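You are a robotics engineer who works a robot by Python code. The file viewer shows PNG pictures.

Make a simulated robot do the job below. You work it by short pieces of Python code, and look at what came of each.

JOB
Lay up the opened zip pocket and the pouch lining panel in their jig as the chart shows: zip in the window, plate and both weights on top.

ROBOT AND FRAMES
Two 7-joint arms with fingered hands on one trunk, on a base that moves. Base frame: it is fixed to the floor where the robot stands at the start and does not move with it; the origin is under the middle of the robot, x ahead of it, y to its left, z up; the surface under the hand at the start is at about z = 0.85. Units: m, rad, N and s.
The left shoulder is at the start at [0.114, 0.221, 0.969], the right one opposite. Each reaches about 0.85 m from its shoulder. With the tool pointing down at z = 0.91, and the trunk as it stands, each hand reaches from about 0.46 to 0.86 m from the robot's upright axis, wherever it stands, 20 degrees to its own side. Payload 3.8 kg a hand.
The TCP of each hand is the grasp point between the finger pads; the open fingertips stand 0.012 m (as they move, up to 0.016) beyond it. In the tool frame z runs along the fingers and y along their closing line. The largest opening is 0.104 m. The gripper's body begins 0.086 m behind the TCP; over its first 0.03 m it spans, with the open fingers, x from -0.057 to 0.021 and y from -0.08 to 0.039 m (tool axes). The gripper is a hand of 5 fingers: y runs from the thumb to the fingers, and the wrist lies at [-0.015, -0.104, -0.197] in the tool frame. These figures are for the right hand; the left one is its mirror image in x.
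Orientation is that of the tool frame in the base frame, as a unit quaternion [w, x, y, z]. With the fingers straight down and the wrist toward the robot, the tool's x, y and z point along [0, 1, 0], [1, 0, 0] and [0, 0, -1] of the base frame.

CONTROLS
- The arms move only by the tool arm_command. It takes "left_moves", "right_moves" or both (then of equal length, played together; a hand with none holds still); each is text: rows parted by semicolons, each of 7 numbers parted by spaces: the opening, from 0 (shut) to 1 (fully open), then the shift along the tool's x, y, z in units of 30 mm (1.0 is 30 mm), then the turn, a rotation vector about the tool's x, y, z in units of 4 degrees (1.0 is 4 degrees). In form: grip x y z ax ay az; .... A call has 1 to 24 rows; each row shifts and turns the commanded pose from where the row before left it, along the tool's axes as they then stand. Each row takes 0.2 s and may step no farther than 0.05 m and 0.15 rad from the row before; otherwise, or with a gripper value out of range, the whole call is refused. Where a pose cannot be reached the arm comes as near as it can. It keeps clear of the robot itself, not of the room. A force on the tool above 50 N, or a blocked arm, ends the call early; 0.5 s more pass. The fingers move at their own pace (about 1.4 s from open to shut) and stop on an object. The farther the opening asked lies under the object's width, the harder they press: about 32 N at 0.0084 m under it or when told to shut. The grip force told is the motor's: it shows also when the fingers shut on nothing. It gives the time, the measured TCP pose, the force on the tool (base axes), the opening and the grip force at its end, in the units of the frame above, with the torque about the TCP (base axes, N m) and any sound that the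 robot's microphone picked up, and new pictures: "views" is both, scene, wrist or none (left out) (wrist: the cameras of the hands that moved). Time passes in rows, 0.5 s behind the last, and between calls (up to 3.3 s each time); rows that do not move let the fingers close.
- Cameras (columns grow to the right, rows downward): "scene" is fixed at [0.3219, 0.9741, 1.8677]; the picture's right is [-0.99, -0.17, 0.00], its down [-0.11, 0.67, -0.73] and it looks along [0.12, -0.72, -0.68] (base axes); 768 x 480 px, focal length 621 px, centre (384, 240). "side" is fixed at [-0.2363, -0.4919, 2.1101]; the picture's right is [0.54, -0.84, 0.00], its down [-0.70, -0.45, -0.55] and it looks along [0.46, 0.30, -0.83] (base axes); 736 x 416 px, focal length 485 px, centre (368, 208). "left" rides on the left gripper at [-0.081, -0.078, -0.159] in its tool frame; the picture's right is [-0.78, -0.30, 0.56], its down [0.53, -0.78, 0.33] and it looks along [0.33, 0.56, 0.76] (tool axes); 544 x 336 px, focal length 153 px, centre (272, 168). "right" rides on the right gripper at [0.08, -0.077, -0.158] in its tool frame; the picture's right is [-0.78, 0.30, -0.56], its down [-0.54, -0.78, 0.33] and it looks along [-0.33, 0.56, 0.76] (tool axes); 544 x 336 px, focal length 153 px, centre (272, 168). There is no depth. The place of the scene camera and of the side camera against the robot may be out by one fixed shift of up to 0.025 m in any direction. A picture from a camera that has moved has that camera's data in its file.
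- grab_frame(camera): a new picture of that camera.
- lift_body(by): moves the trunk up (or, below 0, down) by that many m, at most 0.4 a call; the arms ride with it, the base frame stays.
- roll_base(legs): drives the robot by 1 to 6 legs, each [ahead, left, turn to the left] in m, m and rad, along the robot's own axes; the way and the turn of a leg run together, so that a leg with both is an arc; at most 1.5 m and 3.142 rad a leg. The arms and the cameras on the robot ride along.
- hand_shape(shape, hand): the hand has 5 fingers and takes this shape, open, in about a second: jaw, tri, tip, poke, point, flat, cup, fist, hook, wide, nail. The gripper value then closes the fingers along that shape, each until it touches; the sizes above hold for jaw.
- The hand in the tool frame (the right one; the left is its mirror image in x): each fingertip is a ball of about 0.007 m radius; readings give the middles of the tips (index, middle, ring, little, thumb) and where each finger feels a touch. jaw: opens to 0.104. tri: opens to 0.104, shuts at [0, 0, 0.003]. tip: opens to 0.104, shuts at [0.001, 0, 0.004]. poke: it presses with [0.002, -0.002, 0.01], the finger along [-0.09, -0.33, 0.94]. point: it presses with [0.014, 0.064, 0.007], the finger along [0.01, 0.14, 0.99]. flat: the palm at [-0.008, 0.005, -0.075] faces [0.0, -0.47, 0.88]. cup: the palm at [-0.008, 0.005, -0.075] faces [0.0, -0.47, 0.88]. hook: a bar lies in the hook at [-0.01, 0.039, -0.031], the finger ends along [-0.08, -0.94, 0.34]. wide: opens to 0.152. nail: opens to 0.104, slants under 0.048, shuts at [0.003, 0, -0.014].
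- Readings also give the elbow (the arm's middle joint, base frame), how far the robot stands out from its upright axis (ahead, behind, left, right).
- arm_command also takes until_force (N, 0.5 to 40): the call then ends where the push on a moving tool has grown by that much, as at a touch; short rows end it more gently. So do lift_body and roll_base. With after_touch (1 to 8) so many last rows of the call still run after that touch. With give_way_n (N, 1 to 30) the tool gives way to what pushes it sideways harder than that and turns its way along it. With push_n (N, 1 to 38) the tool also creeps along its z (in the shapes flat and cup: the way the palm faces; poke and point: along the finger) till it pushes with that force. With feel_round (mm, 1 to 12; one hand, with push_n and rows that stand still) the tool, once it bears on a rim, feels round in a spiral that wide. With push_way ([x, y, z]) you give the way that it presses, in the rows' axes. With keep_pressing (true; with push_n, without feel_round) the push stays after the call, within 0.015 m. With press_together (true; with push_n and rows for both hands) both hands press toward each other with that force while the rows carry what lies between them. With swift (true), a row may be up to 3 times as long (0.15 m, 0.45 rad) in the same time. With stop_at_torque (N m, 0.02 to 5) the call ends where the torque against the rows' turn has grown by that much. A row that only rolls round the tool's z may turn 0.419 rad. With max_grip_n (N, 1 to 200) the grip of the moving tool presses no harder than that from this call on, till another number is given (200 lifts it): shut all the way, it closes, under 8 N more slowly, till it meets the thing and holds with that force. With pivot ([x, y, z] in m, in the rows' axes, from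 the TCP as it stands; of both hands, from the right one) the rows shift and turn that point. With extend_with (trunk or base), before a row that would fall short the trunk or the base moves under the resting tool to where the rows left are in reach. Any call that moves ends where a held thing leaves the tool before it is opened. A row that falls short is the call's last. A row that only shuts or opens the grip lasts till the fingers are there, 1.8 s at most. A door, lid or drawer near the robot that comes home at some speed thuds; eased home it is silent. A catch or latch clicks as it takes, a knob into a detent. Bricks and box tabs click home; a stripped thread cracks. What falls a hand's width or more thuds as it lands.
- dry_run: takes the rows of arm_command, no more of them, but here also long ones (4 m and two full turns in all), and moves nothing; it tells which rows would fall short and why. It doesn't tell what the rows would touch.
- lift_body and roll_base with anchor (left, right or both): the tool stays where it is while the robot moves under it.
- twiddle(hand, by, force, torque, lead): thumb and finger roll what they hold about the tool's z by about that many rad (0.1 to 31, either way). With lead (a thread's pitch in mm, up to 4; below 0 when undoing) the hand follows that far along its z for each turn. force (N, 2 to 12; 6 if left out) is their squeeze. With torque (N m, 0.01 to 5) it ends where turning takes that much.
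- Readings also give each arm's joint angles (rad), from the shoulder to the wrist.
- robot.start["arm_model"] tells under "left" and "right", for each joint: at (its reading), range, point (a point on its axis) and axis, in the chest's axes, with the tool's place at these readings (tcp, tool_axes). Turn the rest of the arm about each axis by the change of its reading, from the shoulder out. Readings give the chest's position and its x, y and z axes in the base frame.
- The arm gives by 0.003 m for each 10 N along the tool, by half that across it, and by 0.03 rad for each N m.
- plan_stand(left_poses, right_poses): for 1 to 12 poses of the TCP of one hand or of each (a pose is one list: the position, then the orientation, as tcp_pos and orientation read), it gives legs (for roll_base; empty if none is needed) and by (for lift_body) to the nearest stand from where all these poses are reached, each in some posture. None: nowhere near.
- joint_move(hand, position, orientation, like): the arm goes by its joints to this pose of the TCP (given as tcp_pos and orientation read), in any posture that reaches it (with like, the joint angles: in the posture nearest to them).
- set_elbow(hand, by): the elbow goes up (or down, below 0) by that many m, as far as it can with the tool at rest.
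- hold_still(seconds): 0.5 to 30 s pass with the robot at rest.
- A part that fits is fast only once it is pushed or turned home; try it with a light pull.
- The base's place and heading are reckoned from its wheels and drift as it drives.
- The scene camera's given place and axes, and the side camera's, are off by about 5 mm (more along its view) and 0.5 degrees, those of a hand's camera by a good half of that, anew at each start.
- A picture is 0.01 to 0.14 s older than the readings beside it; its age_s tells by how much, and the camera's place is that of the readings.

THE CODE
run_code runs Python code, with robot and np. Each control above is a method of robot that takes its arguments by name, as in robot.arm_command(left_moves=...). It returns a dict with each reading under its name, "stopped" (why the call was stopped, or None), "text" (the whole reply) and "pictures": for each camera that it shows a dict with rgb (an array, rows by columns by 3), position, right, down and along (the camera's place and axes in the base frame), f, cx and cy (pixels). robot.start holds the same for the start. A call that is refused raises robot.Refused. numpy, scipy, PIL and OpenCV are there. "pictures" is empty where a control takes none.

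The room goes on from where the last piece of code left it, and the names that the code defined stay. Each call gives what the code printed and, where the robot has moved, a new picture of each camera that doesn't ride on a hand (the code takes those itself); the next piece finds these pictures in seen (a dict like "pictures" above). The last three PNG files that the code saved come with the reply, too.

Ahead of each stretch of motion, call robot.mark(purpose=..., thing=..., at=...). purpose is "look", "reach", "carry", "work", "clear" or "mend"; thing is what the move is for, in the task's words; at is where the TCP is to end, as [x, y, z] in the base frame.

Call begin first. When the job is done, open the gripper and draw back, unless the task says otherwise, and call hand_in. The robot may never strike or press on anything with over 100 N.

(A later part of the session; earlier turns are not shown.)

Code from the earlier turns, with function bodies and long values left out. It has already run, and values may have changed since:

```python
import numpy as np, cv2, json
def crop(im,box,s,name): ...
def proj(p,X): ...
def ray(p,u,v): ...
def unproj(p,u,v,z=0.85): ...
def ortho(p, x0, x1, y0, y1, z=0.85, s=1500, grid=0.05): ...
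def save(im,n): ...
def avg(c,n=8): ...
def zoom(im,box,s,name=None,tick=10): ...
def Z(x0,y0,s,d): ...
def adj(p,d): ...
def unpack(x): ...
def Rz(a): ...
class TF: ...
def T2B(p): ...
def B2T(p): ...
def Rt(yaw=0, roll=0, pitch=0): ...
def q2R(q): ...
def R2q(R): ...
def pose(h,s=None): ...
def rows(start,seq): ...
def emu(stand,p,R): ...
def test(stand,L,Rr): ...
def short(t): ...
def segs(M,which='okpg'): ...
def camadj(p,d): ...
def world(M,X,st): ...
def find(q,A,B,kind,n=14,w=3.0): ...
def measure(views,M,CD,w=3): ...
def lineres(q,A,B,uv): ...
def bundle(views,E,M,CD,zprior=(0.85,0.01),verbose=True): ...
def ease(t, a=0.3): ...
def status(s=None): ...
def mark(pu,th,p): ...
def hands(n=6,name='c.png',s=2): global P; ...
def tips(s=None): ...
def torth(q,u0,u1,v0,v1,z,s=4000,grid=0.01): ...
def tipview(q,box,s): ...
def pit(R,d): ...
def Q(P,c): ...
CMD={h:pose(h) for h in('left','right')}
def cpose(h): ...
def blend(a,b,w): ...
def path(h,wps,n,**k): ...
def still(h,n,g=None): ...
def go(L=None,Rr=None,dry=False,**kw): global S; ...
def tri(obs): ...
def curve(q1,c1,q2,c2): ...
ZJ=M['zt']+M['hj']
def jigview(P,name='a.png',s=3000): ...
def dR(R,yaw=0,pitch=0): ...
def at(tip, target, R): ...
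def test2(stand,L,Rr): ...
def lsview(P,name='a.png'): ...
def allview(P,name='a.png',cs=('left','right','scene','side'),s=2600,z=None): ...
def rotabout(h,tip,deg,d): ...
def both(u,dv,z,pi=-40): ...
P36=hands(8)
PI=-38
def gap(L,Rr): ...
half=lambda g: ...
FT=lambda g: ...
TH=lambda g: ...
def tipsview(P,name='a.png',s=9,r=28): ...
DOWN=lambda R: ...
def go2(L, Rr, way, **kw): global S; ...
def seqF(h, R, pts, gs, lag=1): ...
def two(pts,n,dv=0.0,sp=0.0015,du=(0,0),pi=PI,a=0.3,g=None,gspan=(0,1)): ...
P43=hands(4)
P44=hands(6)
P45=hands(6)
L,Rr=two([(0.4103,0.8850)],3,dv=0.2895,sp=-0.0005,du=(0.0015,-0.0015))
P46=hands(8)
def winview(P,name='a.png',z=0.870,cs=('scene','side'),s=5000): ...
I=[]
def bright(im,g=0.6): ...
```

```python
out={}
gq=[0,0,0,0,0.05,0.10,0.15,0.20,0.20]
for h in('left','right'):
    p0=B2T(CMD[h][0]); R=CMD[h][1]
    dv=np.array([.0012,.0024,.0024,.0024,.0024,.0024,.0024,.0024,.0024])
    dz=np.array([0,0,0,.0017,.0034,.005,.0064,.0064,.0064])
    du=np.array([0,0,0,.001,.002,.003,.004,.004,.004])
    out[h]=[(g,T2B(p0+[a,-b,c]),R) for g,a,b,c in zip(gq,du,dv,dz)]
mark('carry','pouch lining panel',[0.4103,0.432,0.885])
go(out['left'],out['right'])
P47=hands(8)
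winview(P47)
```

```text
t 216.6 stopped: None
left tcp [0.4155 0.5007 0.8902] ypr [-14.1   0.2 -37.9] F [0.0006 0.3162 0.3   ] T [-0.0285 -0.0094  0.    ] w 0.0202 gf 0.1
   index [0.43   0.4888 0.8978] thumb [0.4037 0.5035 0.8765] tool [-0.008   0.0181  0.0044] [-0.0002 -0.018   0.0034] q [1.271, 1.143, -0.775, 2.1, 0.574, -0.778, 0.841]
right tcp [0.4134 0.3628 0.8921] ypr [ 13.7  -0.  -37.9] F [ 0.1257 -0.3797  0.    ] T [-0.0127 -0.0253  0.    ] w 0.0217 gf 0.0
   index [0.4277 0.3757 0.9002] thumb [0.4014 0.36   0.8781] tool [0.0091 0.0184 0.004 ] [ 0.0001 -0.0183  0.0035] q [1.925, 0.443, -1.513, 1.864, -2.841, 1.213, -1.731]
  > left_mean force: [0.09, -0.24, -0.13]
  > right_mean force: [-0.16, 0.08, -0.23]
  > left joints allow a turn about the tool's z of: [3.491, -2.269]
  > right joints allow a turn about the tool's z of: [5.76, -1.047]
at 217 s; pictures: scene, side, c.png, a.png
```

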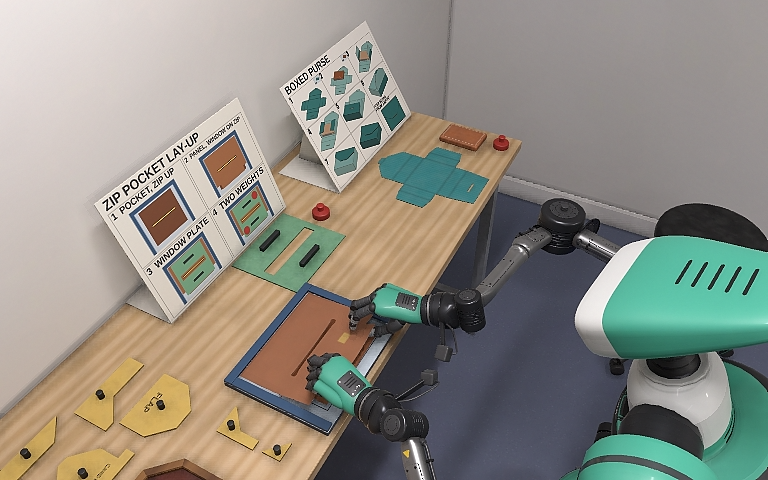

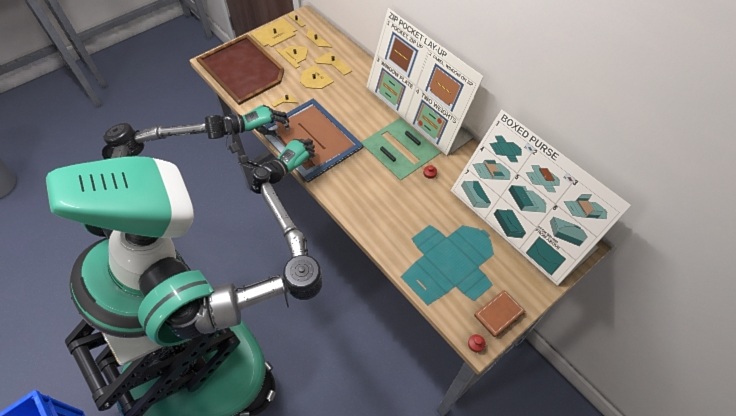

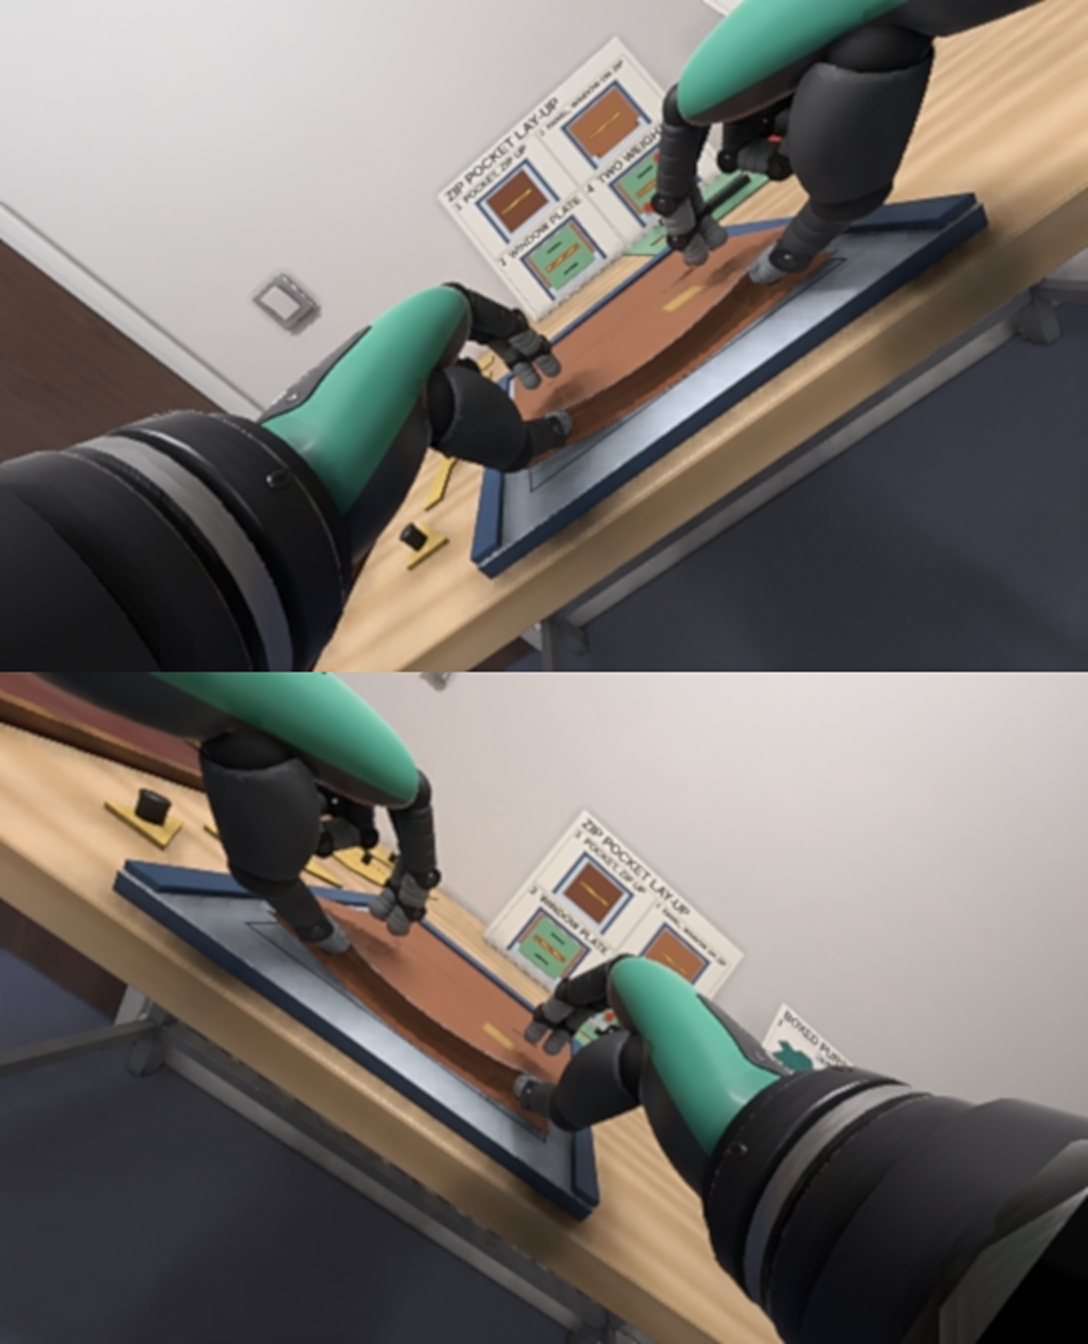

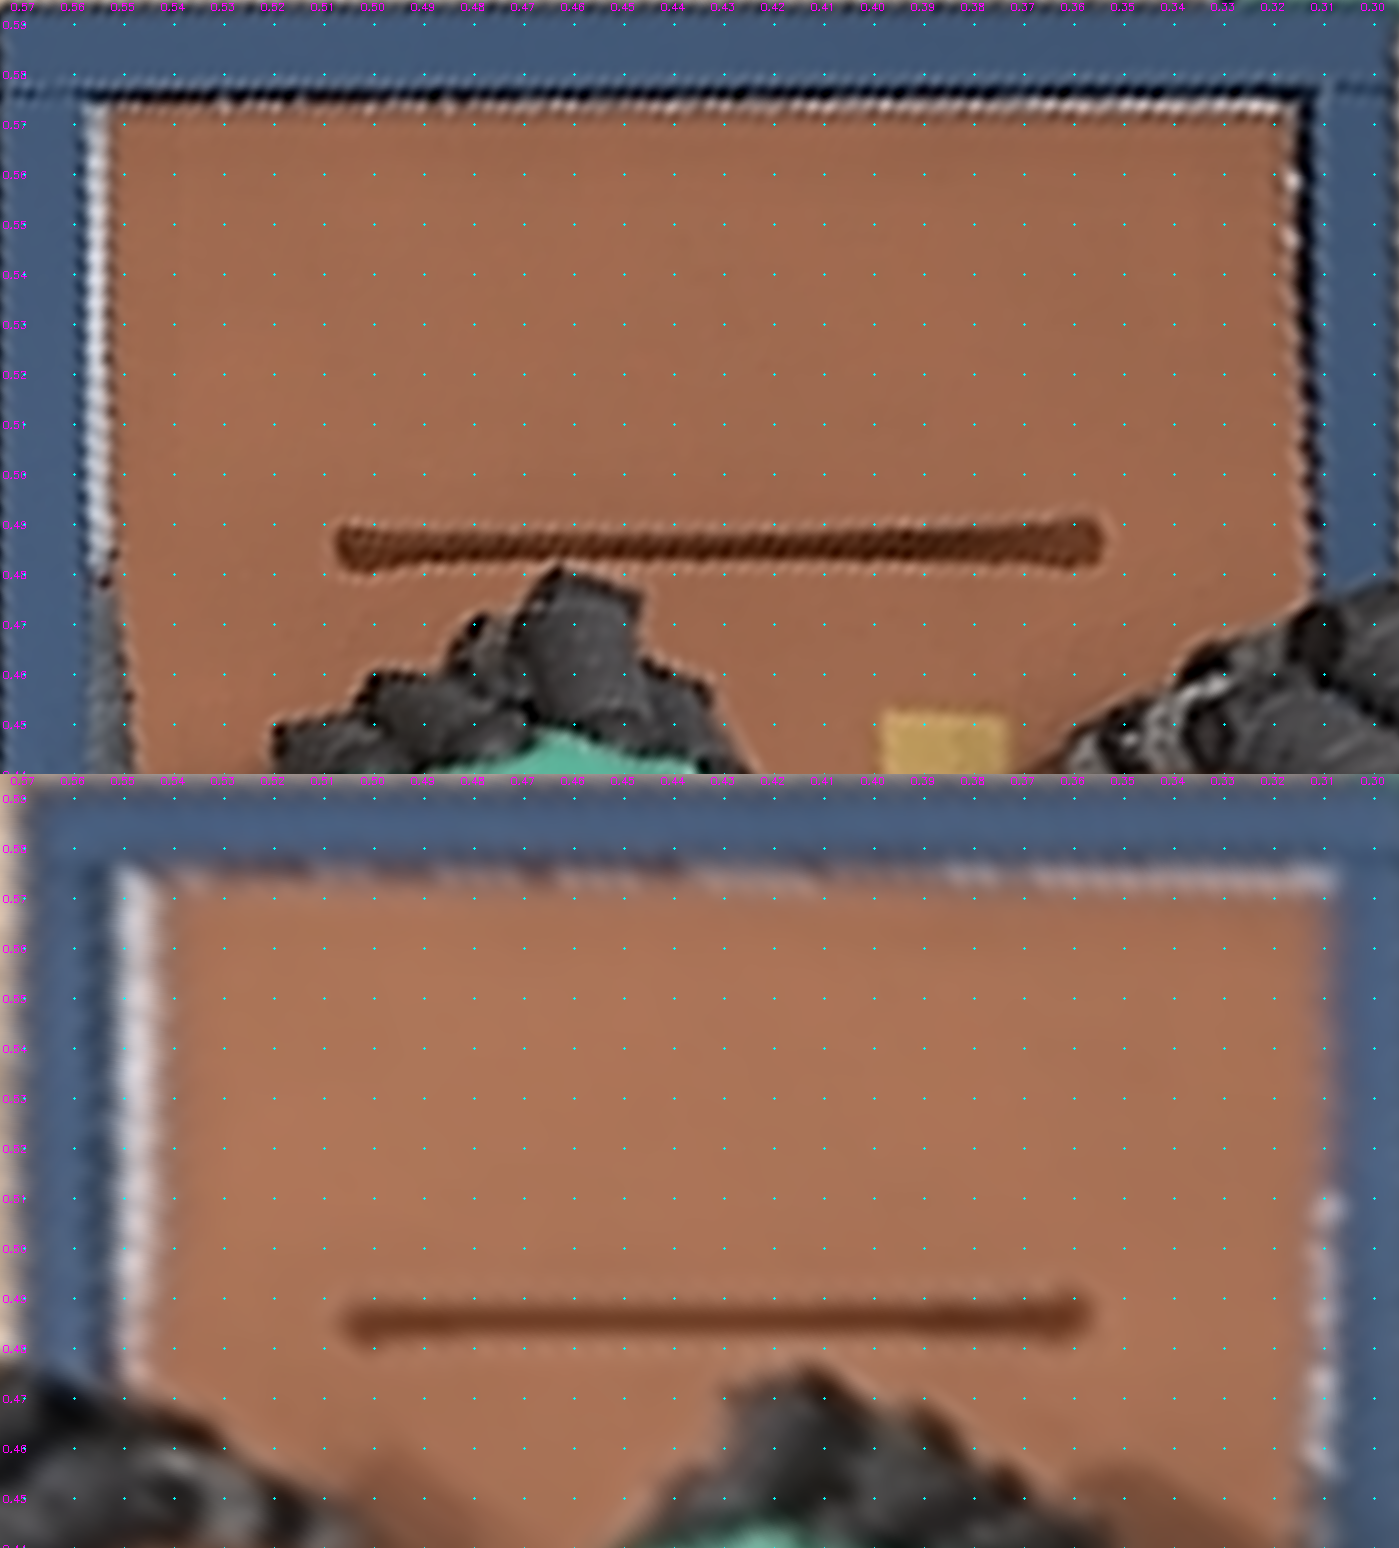

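```python
out={h:path(h,[(B2T(CMD[h][0])+[-d,0.0007,0],CMD[h][1])],3) for h,d in(('left',0.0048),('right',0.0035))}
mark('carry','pouch lining panel',[0.410,0.432,0.891])
go(out['left'],out['right'])
P48=hands(8)
winview(P48)
I=[]
for Pk in (P46,P47,P48):
    I.append(np.hstack([torth(Q(Pk,c),0.375,0.425,0.31,0.555,ZJ,3200) for c in('left','right')]))
for Pk in (P46,P47,P48):
    I.append(np.hstack([torth(Q(Pk,c),0.375,0.425,0.31,0.555,ZJ,3200) for c in('scene','side')]))
save(np.vstack(I),'b.png')
```

```text
t 217.5 stopped: None
left tcp [0.4112 0.5012 0.8922] ypr [-14.1   0.2 -37.9] F [ 0.3785 -0.5067  0.7   ] T [ 0.0284 -0.0222  0.    ] w 0.0202 gf 0.1
   index [0.4257 0.4892 0.8998] thumb [0.3994 0.504  0.8785] tool [-0.008   0.0181  0.0044] [-0.0002 -0.018   0.0034] q [1.262, 1.161, -0.768, 2.119, 0.574, -0.78, 0.852]
right tcp [0.4115 0.3632 0.8896] ypr [ 13.8   0.  -37.8] F [ 0.2553  1.1379 -0.1   ] T [-0.0031  0.0095 -0.01  ] w 0.0218 gf 0.1
   index [0.4258 0.376  0.8977] thumb [0.3995 0.3603 0.8756] tool [0.0091 0.0184 0.004 ] [ 0.0001 -0.0183  0.0035] q [1.923, 0.445, -1.513, 1.874, -2.845, 1.222, -1.726]
  > left joints allow a turn about the tool's z of: [3.491, -2.269]
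  > right joints allow a turn about the tool's z of: [5.76, -1.047]
at 218 s; pictures: scene, side, c.png, a.png, b.png
```

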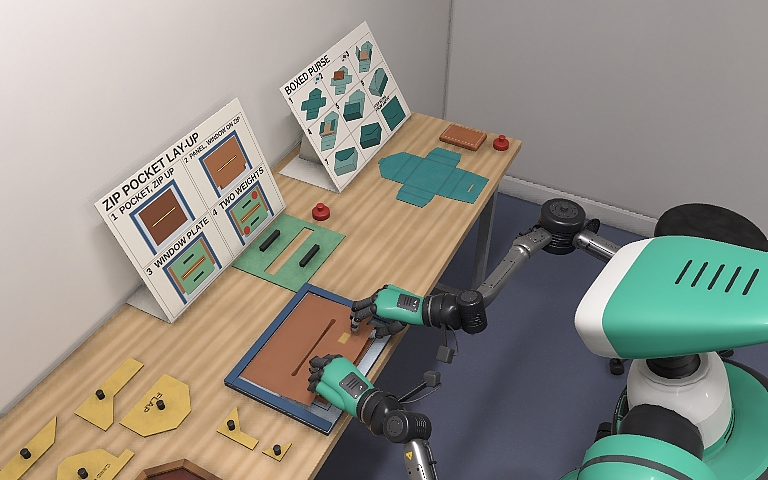

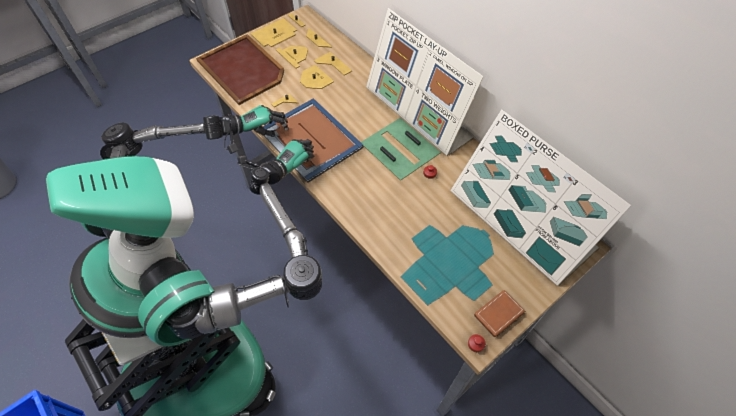

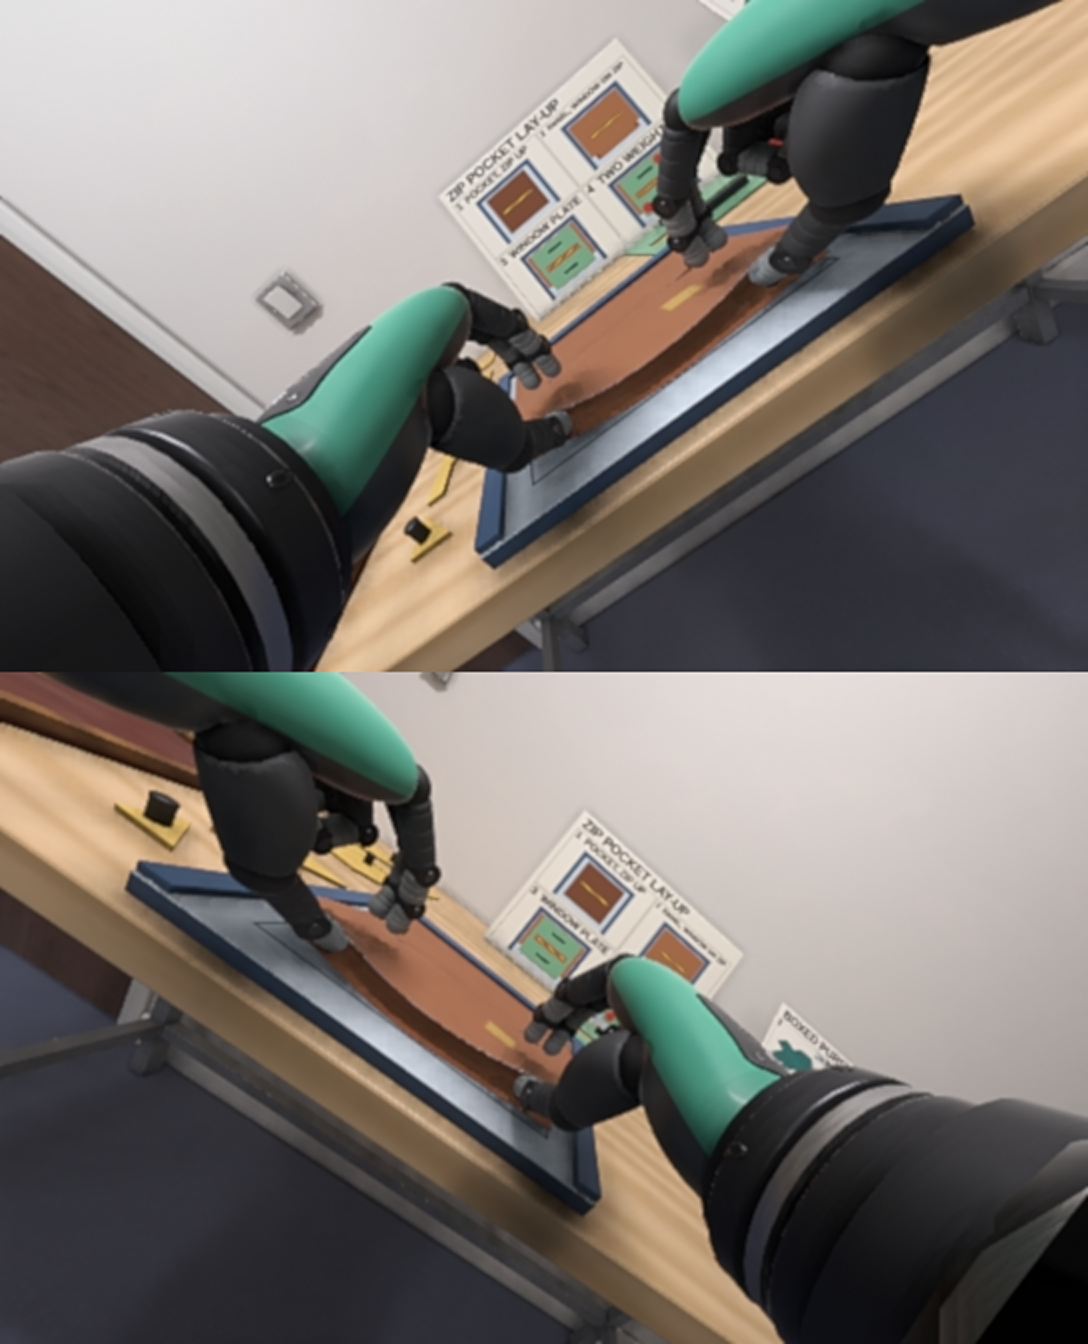

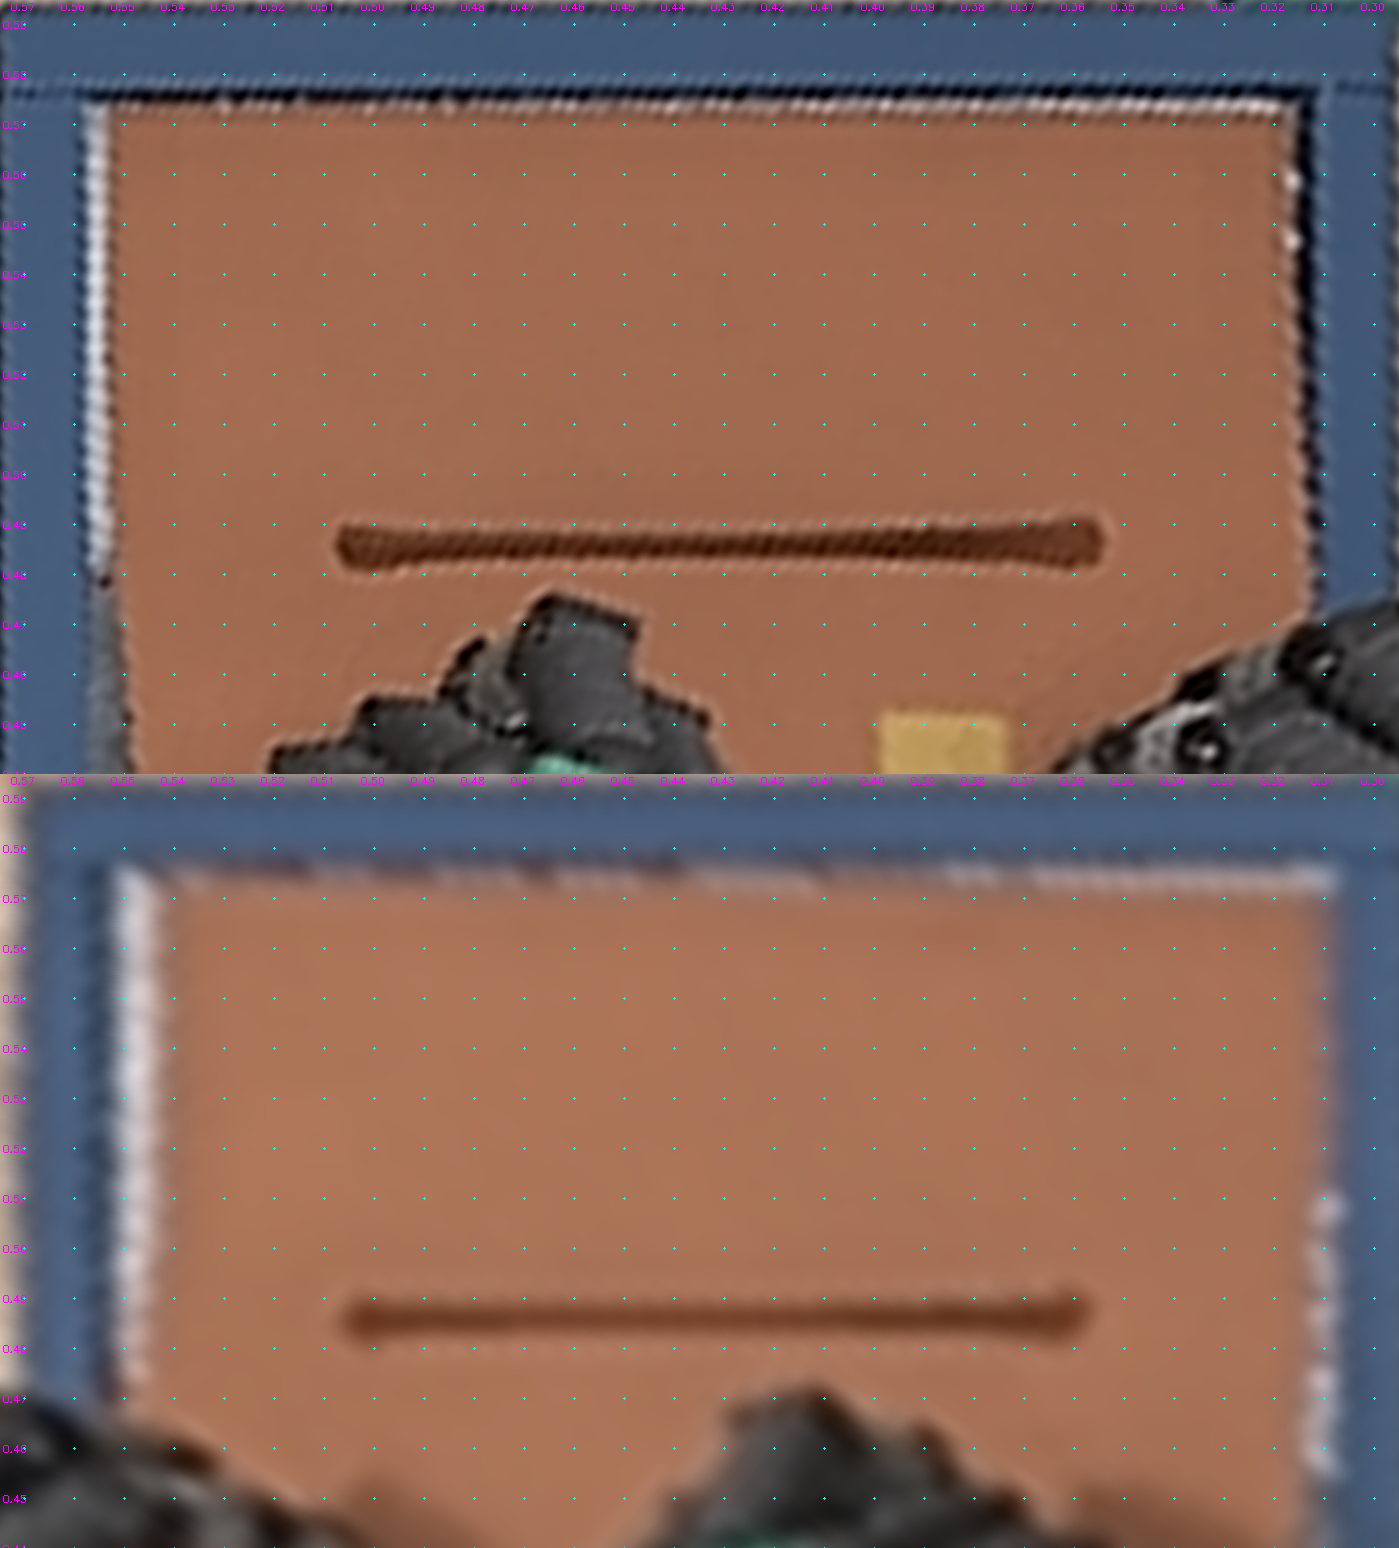

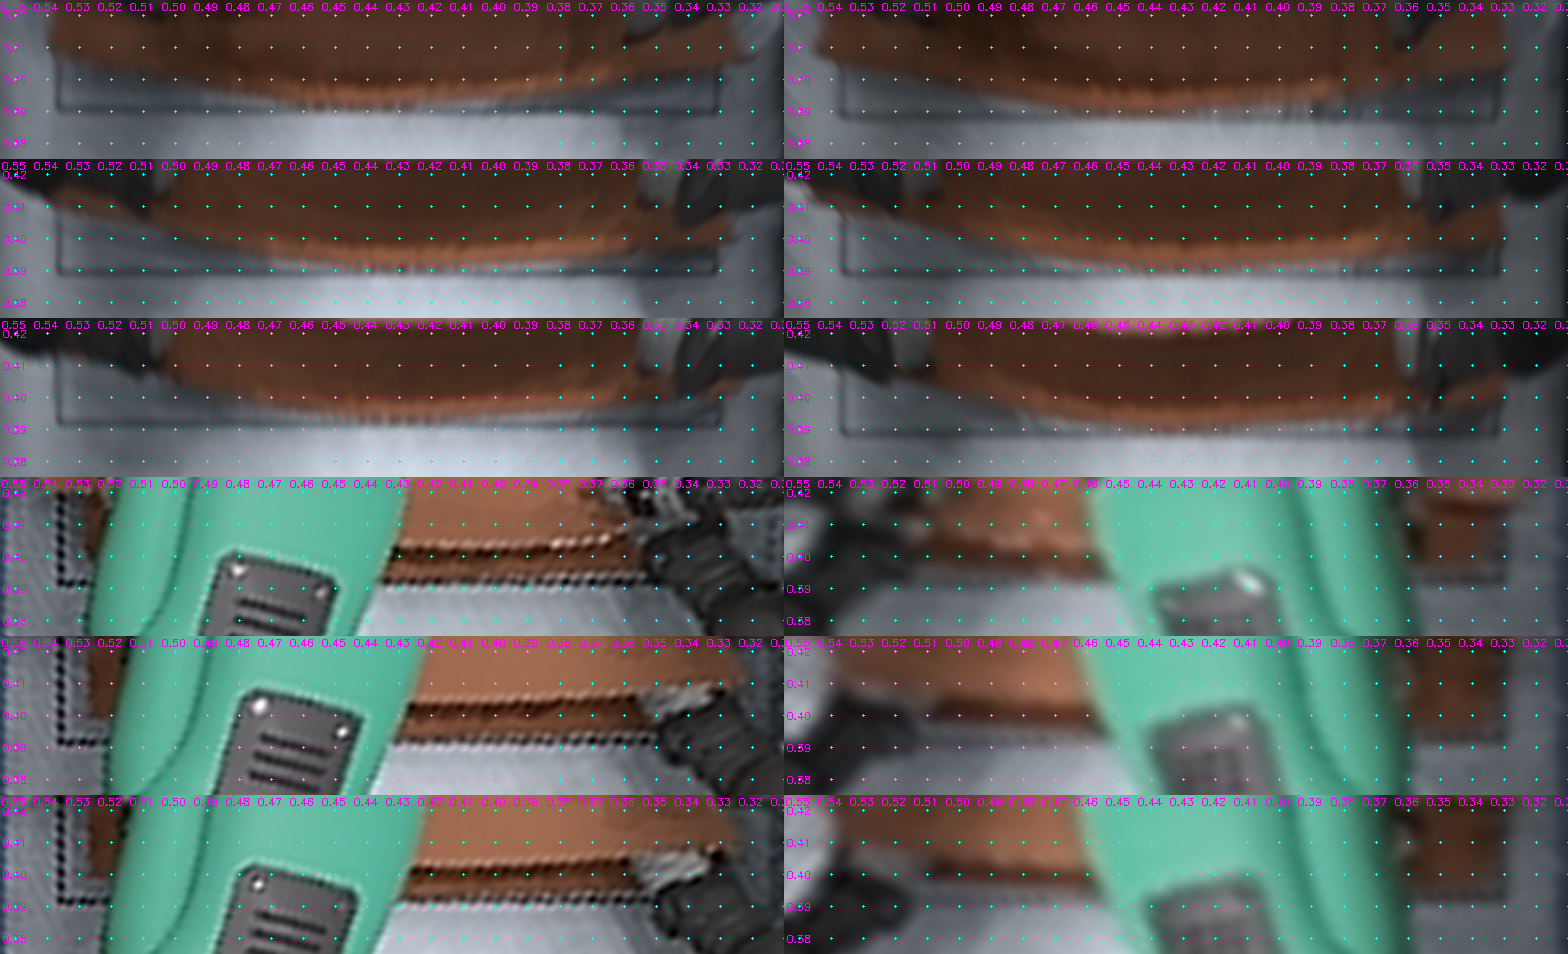

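```python
out={}
for h,sg in(('left',1),('right',-1)):
    p0=B2T(CMD[h][0]); out[h]=path(h,[([0.395,p0[1],p0[2]],CMD[h][1]),([0.362,p0[1]+sg*0.012,0.897],CMD[h][1])],7,g=0.35,gspan=(0.55,1))
mark('clear','pouch lining panel',[0.362,0.432,0.897])
go(out['left'],out['right'])
P49=hands(8)
allview(P49,z=0.866)
winview(P49,'b.png')
```

```text
t 219.3 stopped: None
left tcp [0.3615 0.5124 0.8965] ypr [-14.1   0.1 -38. ] F [-0.6645 -0.22   -0.7   ] T [ 0.0063 -0.019   0.    ] w 0.0364 gf 0.0
   index [0.3812 0.4992 0.9083] thumb [0.344  0.5169 0.8788] tool [-0.008   0.0249  0.0044] [ 0.0001 -0.0251  0.0028] q [1.171, 1.367, -0.698, 2.295, 0.581, -0.744, 0.981]
right tcp [0.3613 0.3504 0.8956] ypr [ 13.9  -0.  -37.8] F [-0.5067 -0.3785  1.2   ] T [ 0.0284 -0.0222 -0.01  ] w 0.0359 gf 0.1
   index [0.3803 0.3642 0.9081] thumb [0.343  0.3454 0.8774] tool [0.0088 0.0249 0.0035] [-0.0005 -0.0261  0.0028] q [1.932, 0.513, -1.503, 2.07, -2.838, 1.346, -1.696]
  > left joints allow a turn about the tool's z of: [0.349, -2.094]
  > right joints allow a turn about the tool's z of: [5.585, -1.047]
at 219 s; pictures: scene, side, c.png, a.png, b.png
```

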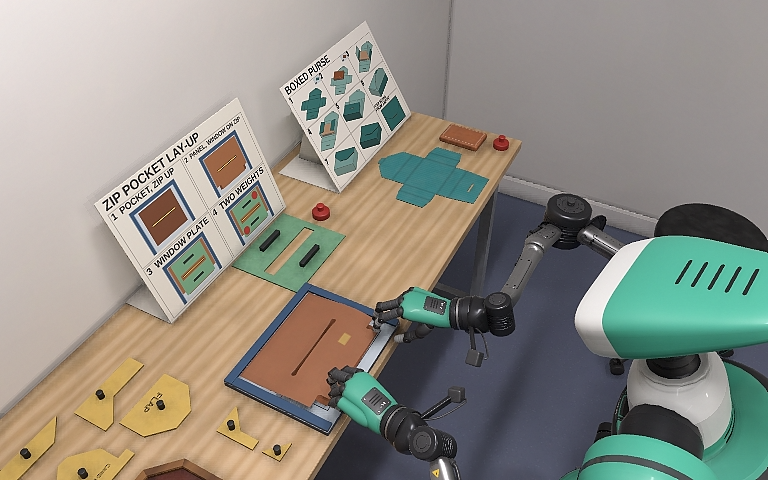

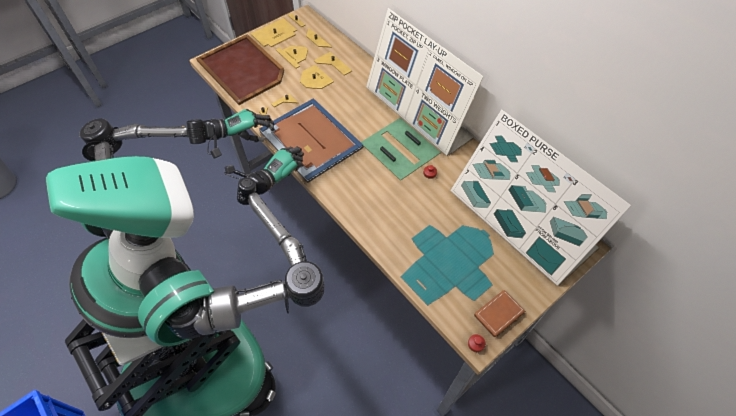

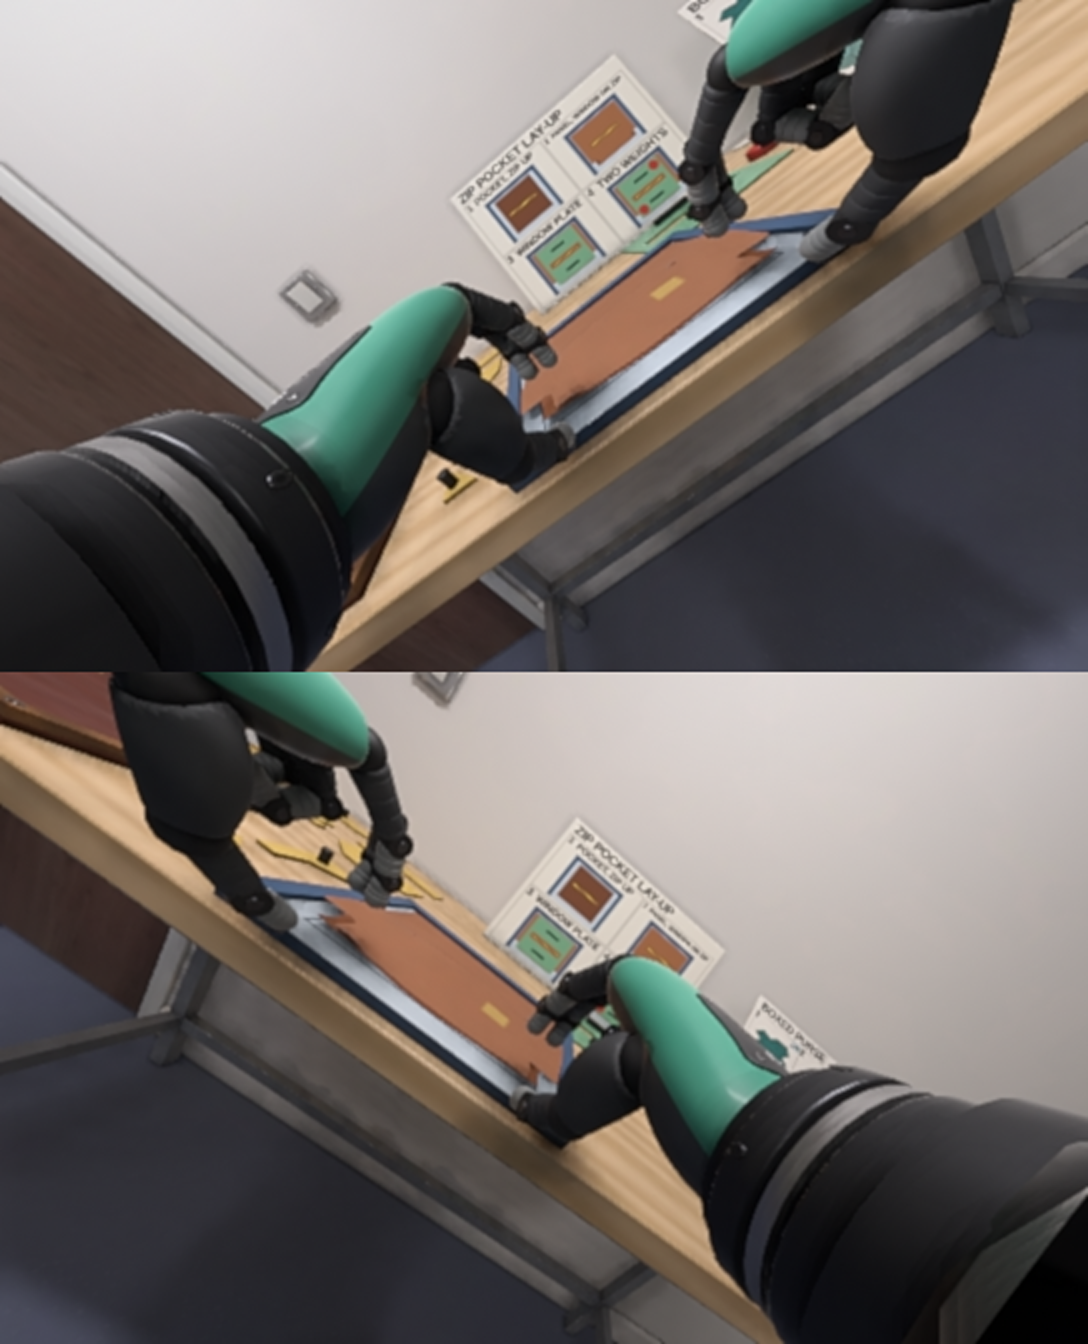

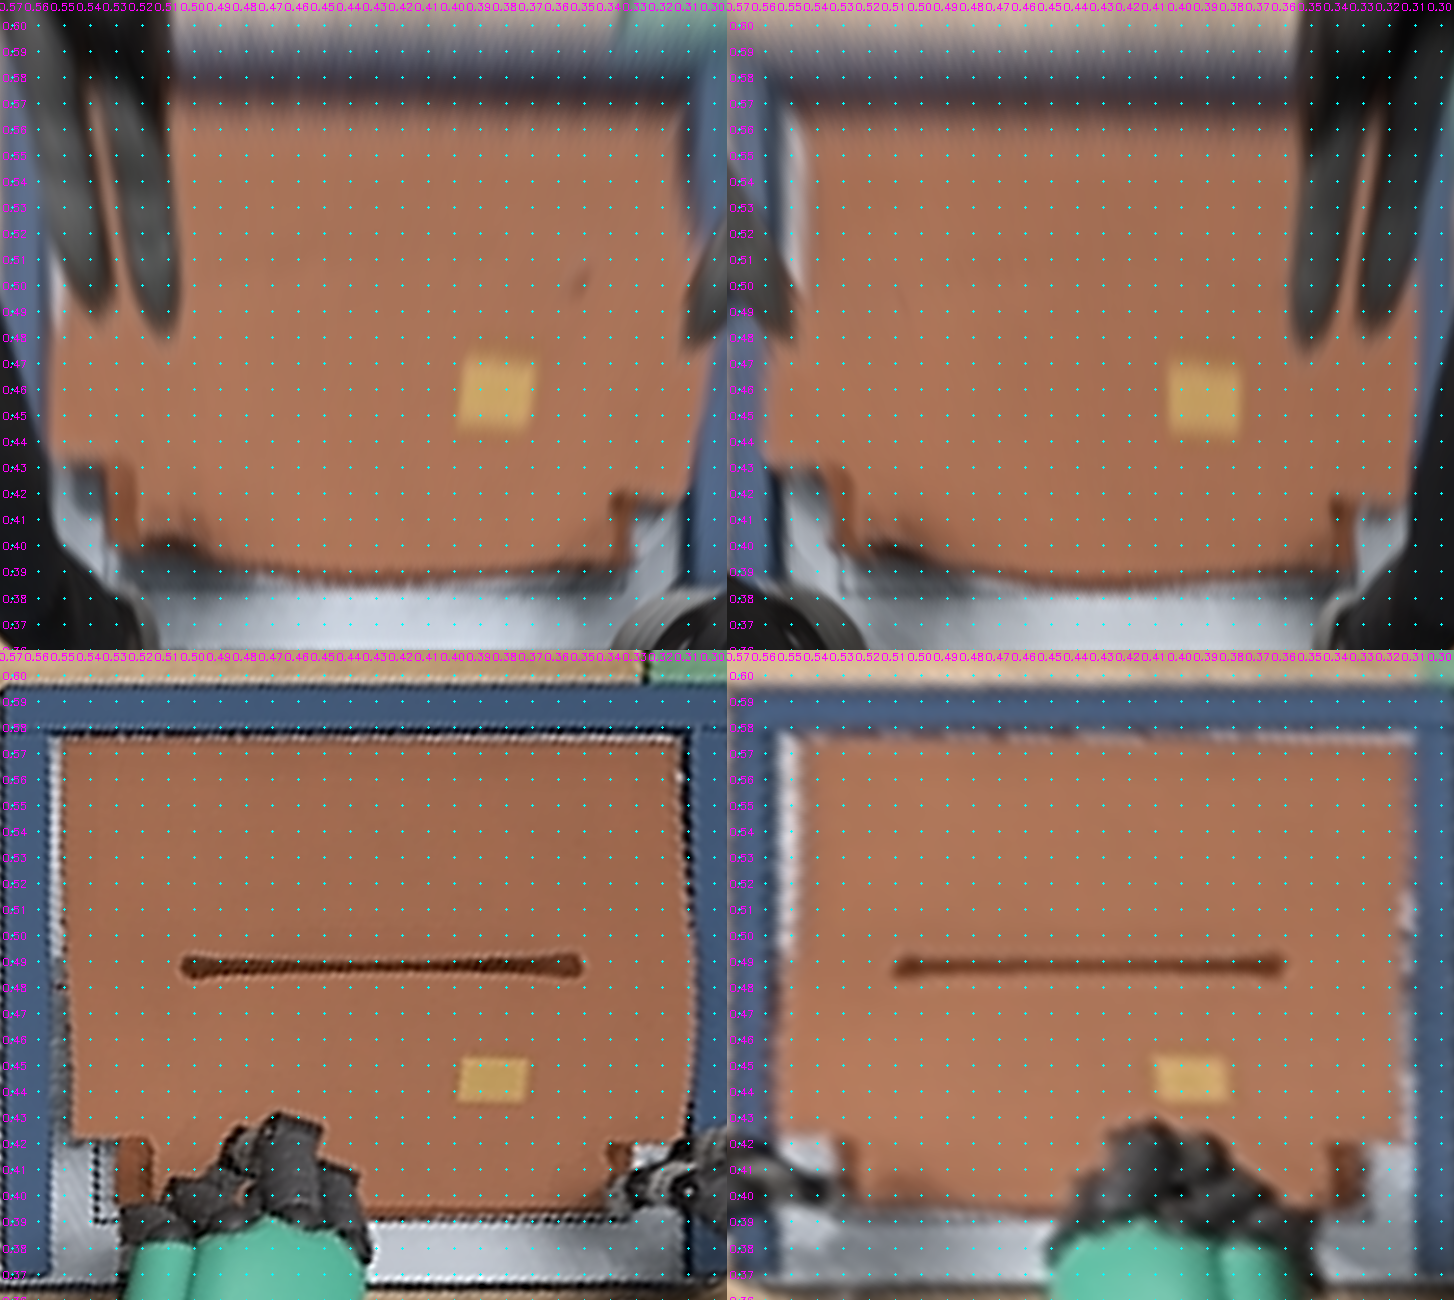

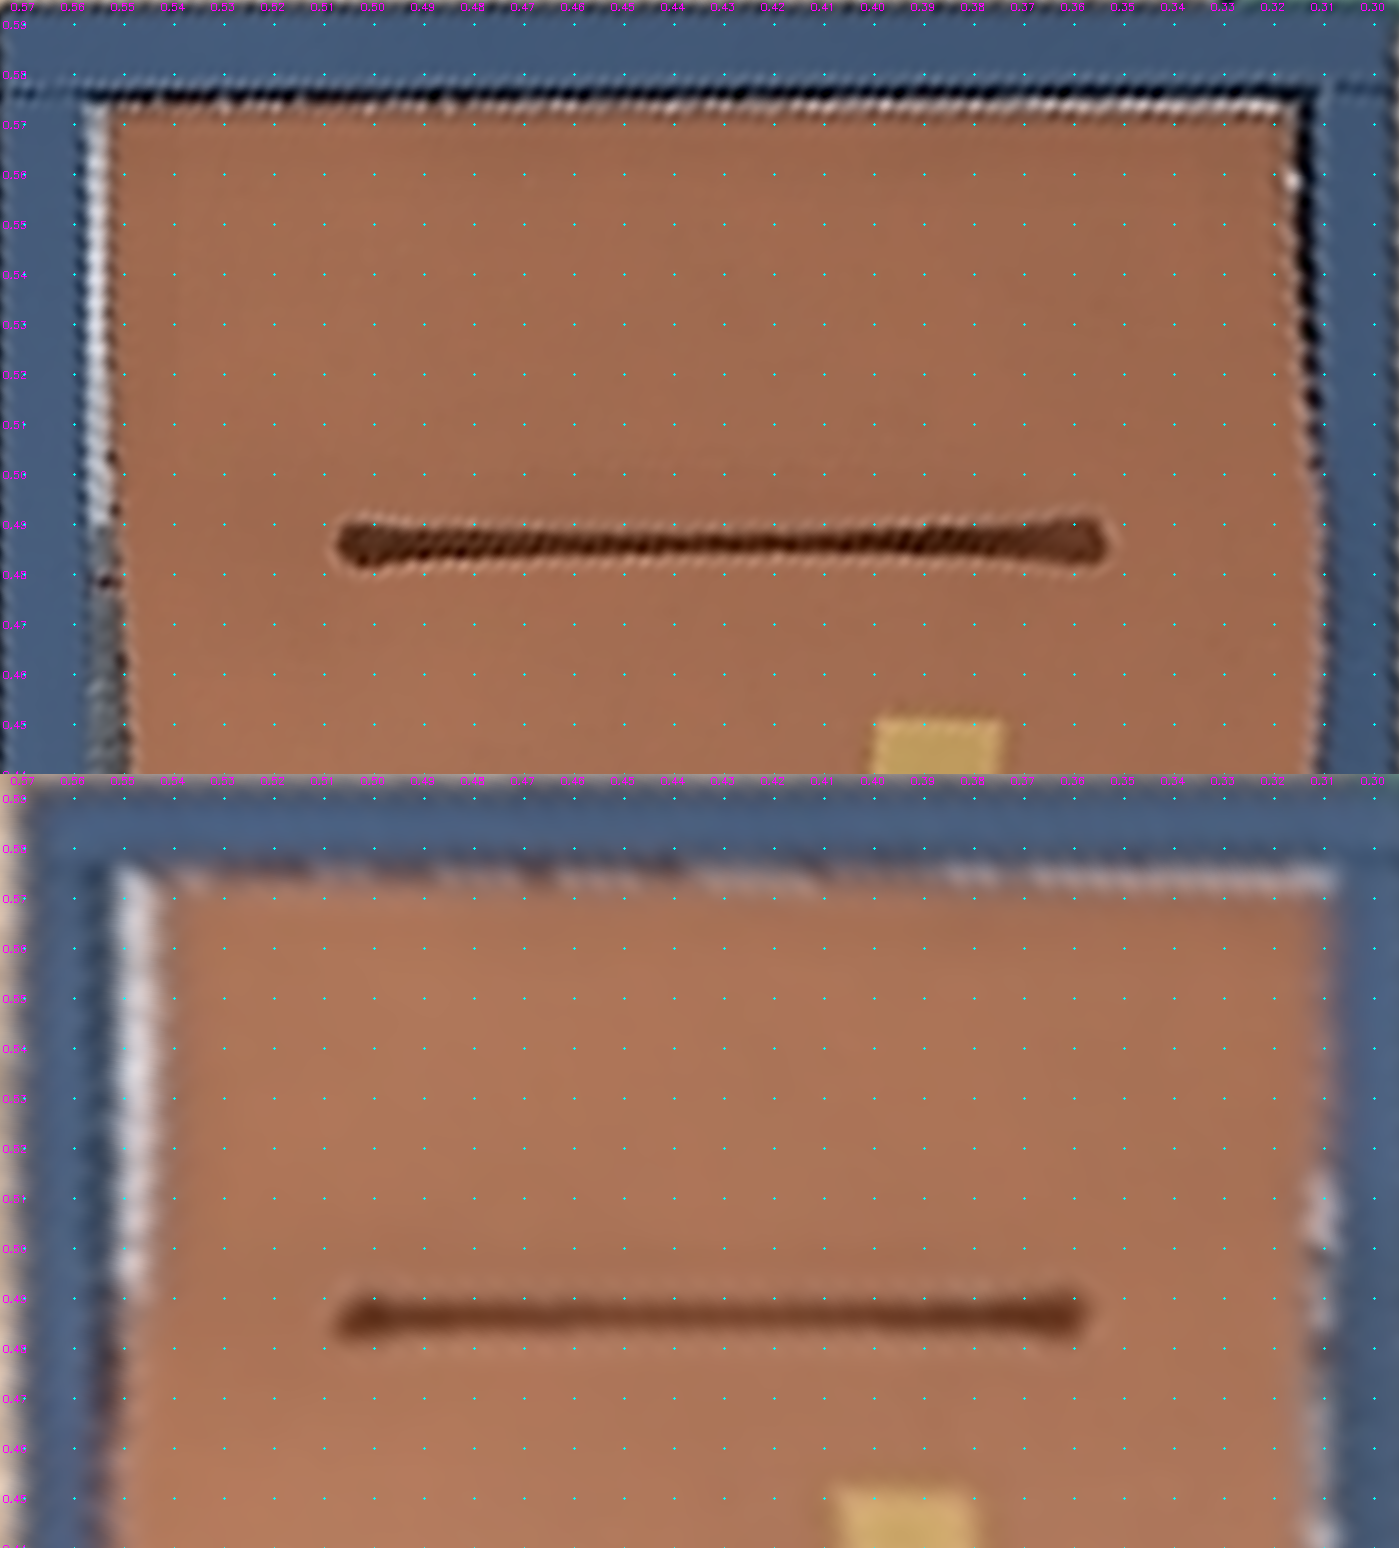

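```python
g2=0.85
RL2=Rt(-14,10,PI); RR2=Rt(14,-10,PI)
IX={'left':np.array([-0.009,0.0515,0.004]),'right':np.array([0.009,0.0515,0.004])}
hl=at(IX['left'],[0.4015,0.5285,0.881],RL2); hr=at(IX['right'],[0.4015,0.3345,0.881],RR2); print(hl,hr)
L=path('left',[(hl,RL2)],8,g=g2,gspan=(0,0.65)); Rr=path('right',[(hr,RR2)],8,g=g2,gspan=(0,0.65))
for (g,p,R) in Rr: print(round(g,2),B2T(p+R@FT(g)),B2T(p+R@TH(g)))
print('gap',gap(L,Rr))
for uv in((277,450),(231,426)): print(B2T(unproj(Q(P49,'scene'),*uv,0.865)))
go(L,Rr,dry=True)
```

```text
[0.3631 0.5523 0.8544] [0.3631 0.3107 0.8544]
0.45 [0.3877 0.3559 0.9107] [0.3402 0.344  0.8738]
0.54 [0.3915 0.3527 0.909 ] [0.3367 0.338  0.8661]
0.64 [0.3953 0.3474 0.9047] [0.3334 0.3293 0.8558]
0.73 [0.3991 0.3421 0.9002] [0.3301 0.3201 0.8453]
0.83 [0.4028 0.337  0.8956] [0.3269 0.3107 0.8349]
0.85 [0.4035 0.3311 0.8888] [0.3266 0.3025 0.8271]
0.85 [0.4035 0.3272 0.8841] [0.327  0.2973 0.8225]
0.85 [0.4035 0.3258 0.8825] [0.3271 0.2956 0.821 ]
gap 0.08448931748410683
[0.4273 0.6425 0.865 ]
[0.5255 0.6426 0.865 ]
left max step 0.0103
right max step 0.0104
every row is in reach
at 219 s; pictures: scene, side
```

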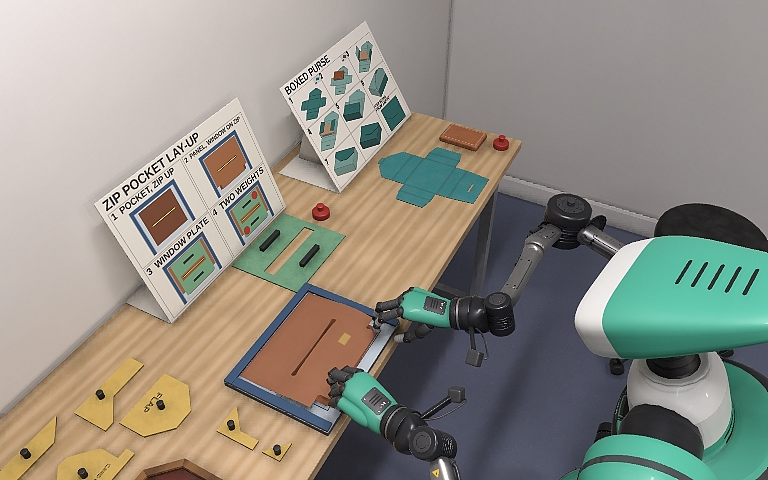

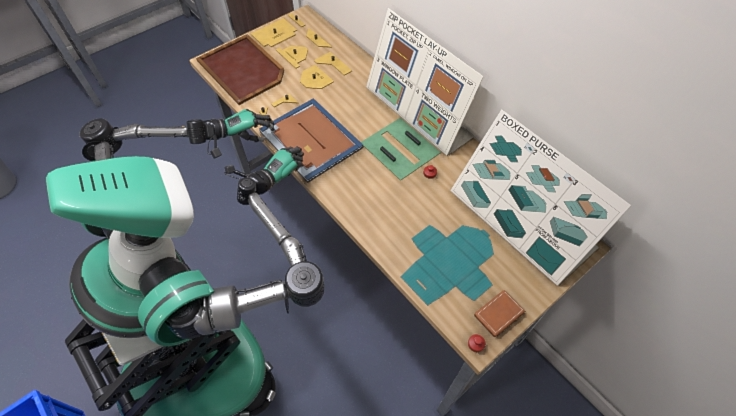

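```python
mark('reach','zip pocket',(hl+hr)/2)
go(L,Rr)
P50=hands(6)
def cornerview(P,name='a.png',z=0.866):
    I=[]
    for c in('left','right','scene','side'):
        I.append(np.hstack([torth(Q(P,c),0.38,0.44,0.50,0.57,z,5500),torth(Q(P,c),0.38,0.44,0.295,0.365,z,5500)]))
    save(np.vstack([np.hstack(I[:2]),np.hstack(I[2:])]),name)
cornerview(P50)
save(np.vstack([zoom(P50['left']['rgb'],(220,60,440,230),4,tick=0),zoom(P50['right']['rgb'],(100,60,320,230),4,tick=0)]),'b.png')
```

```text
t 221.5 stopped: None
left tcp [0.363  0.5531 0.854 ] ypr [-13.9   9.9 -37.9] F [ 0.093  -0.9172  0.1   ] T [-0.0095 -0.0031 -0.02  ] w 0.088 gf 0.1
   index [0.4014 0.5292 0.8796] thumb [0.3263 0.5676 0.8199] tool [-0.0094  0.0509  0.0046] [-0.0007 -0.0521  0.0032] q [1.063, 1.471, -0.744, 2.283, 0.374, -0.632, 1.0]
right tcp [0.3633 0.3111 0.8542] ypr [ 14.4  -9.8 -38.1] F [ 0.4105 -0.2854  0.4   ] T [ 0.0031 -0.0095  0.03  ] w 0.0877 gf 0.0
   index [0.4012 0.3357 0.8804] thumb [0.3259 0.2951 0.8201] tool [0.0098 0.0511 0.0042] [-0.0003 -0.053   0.0024] q [2.176, 0.574, -1.859, 2.135, -2.862, 1.278, -1.573]
  > left joints allow a turn about the tool's z of: [0.175, -1.571]
  > right joints allow a turn about the tool's z of: [5.76, -1.222]
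at 221 s; pictures: scene, side, c.png, a.png, b.png
```

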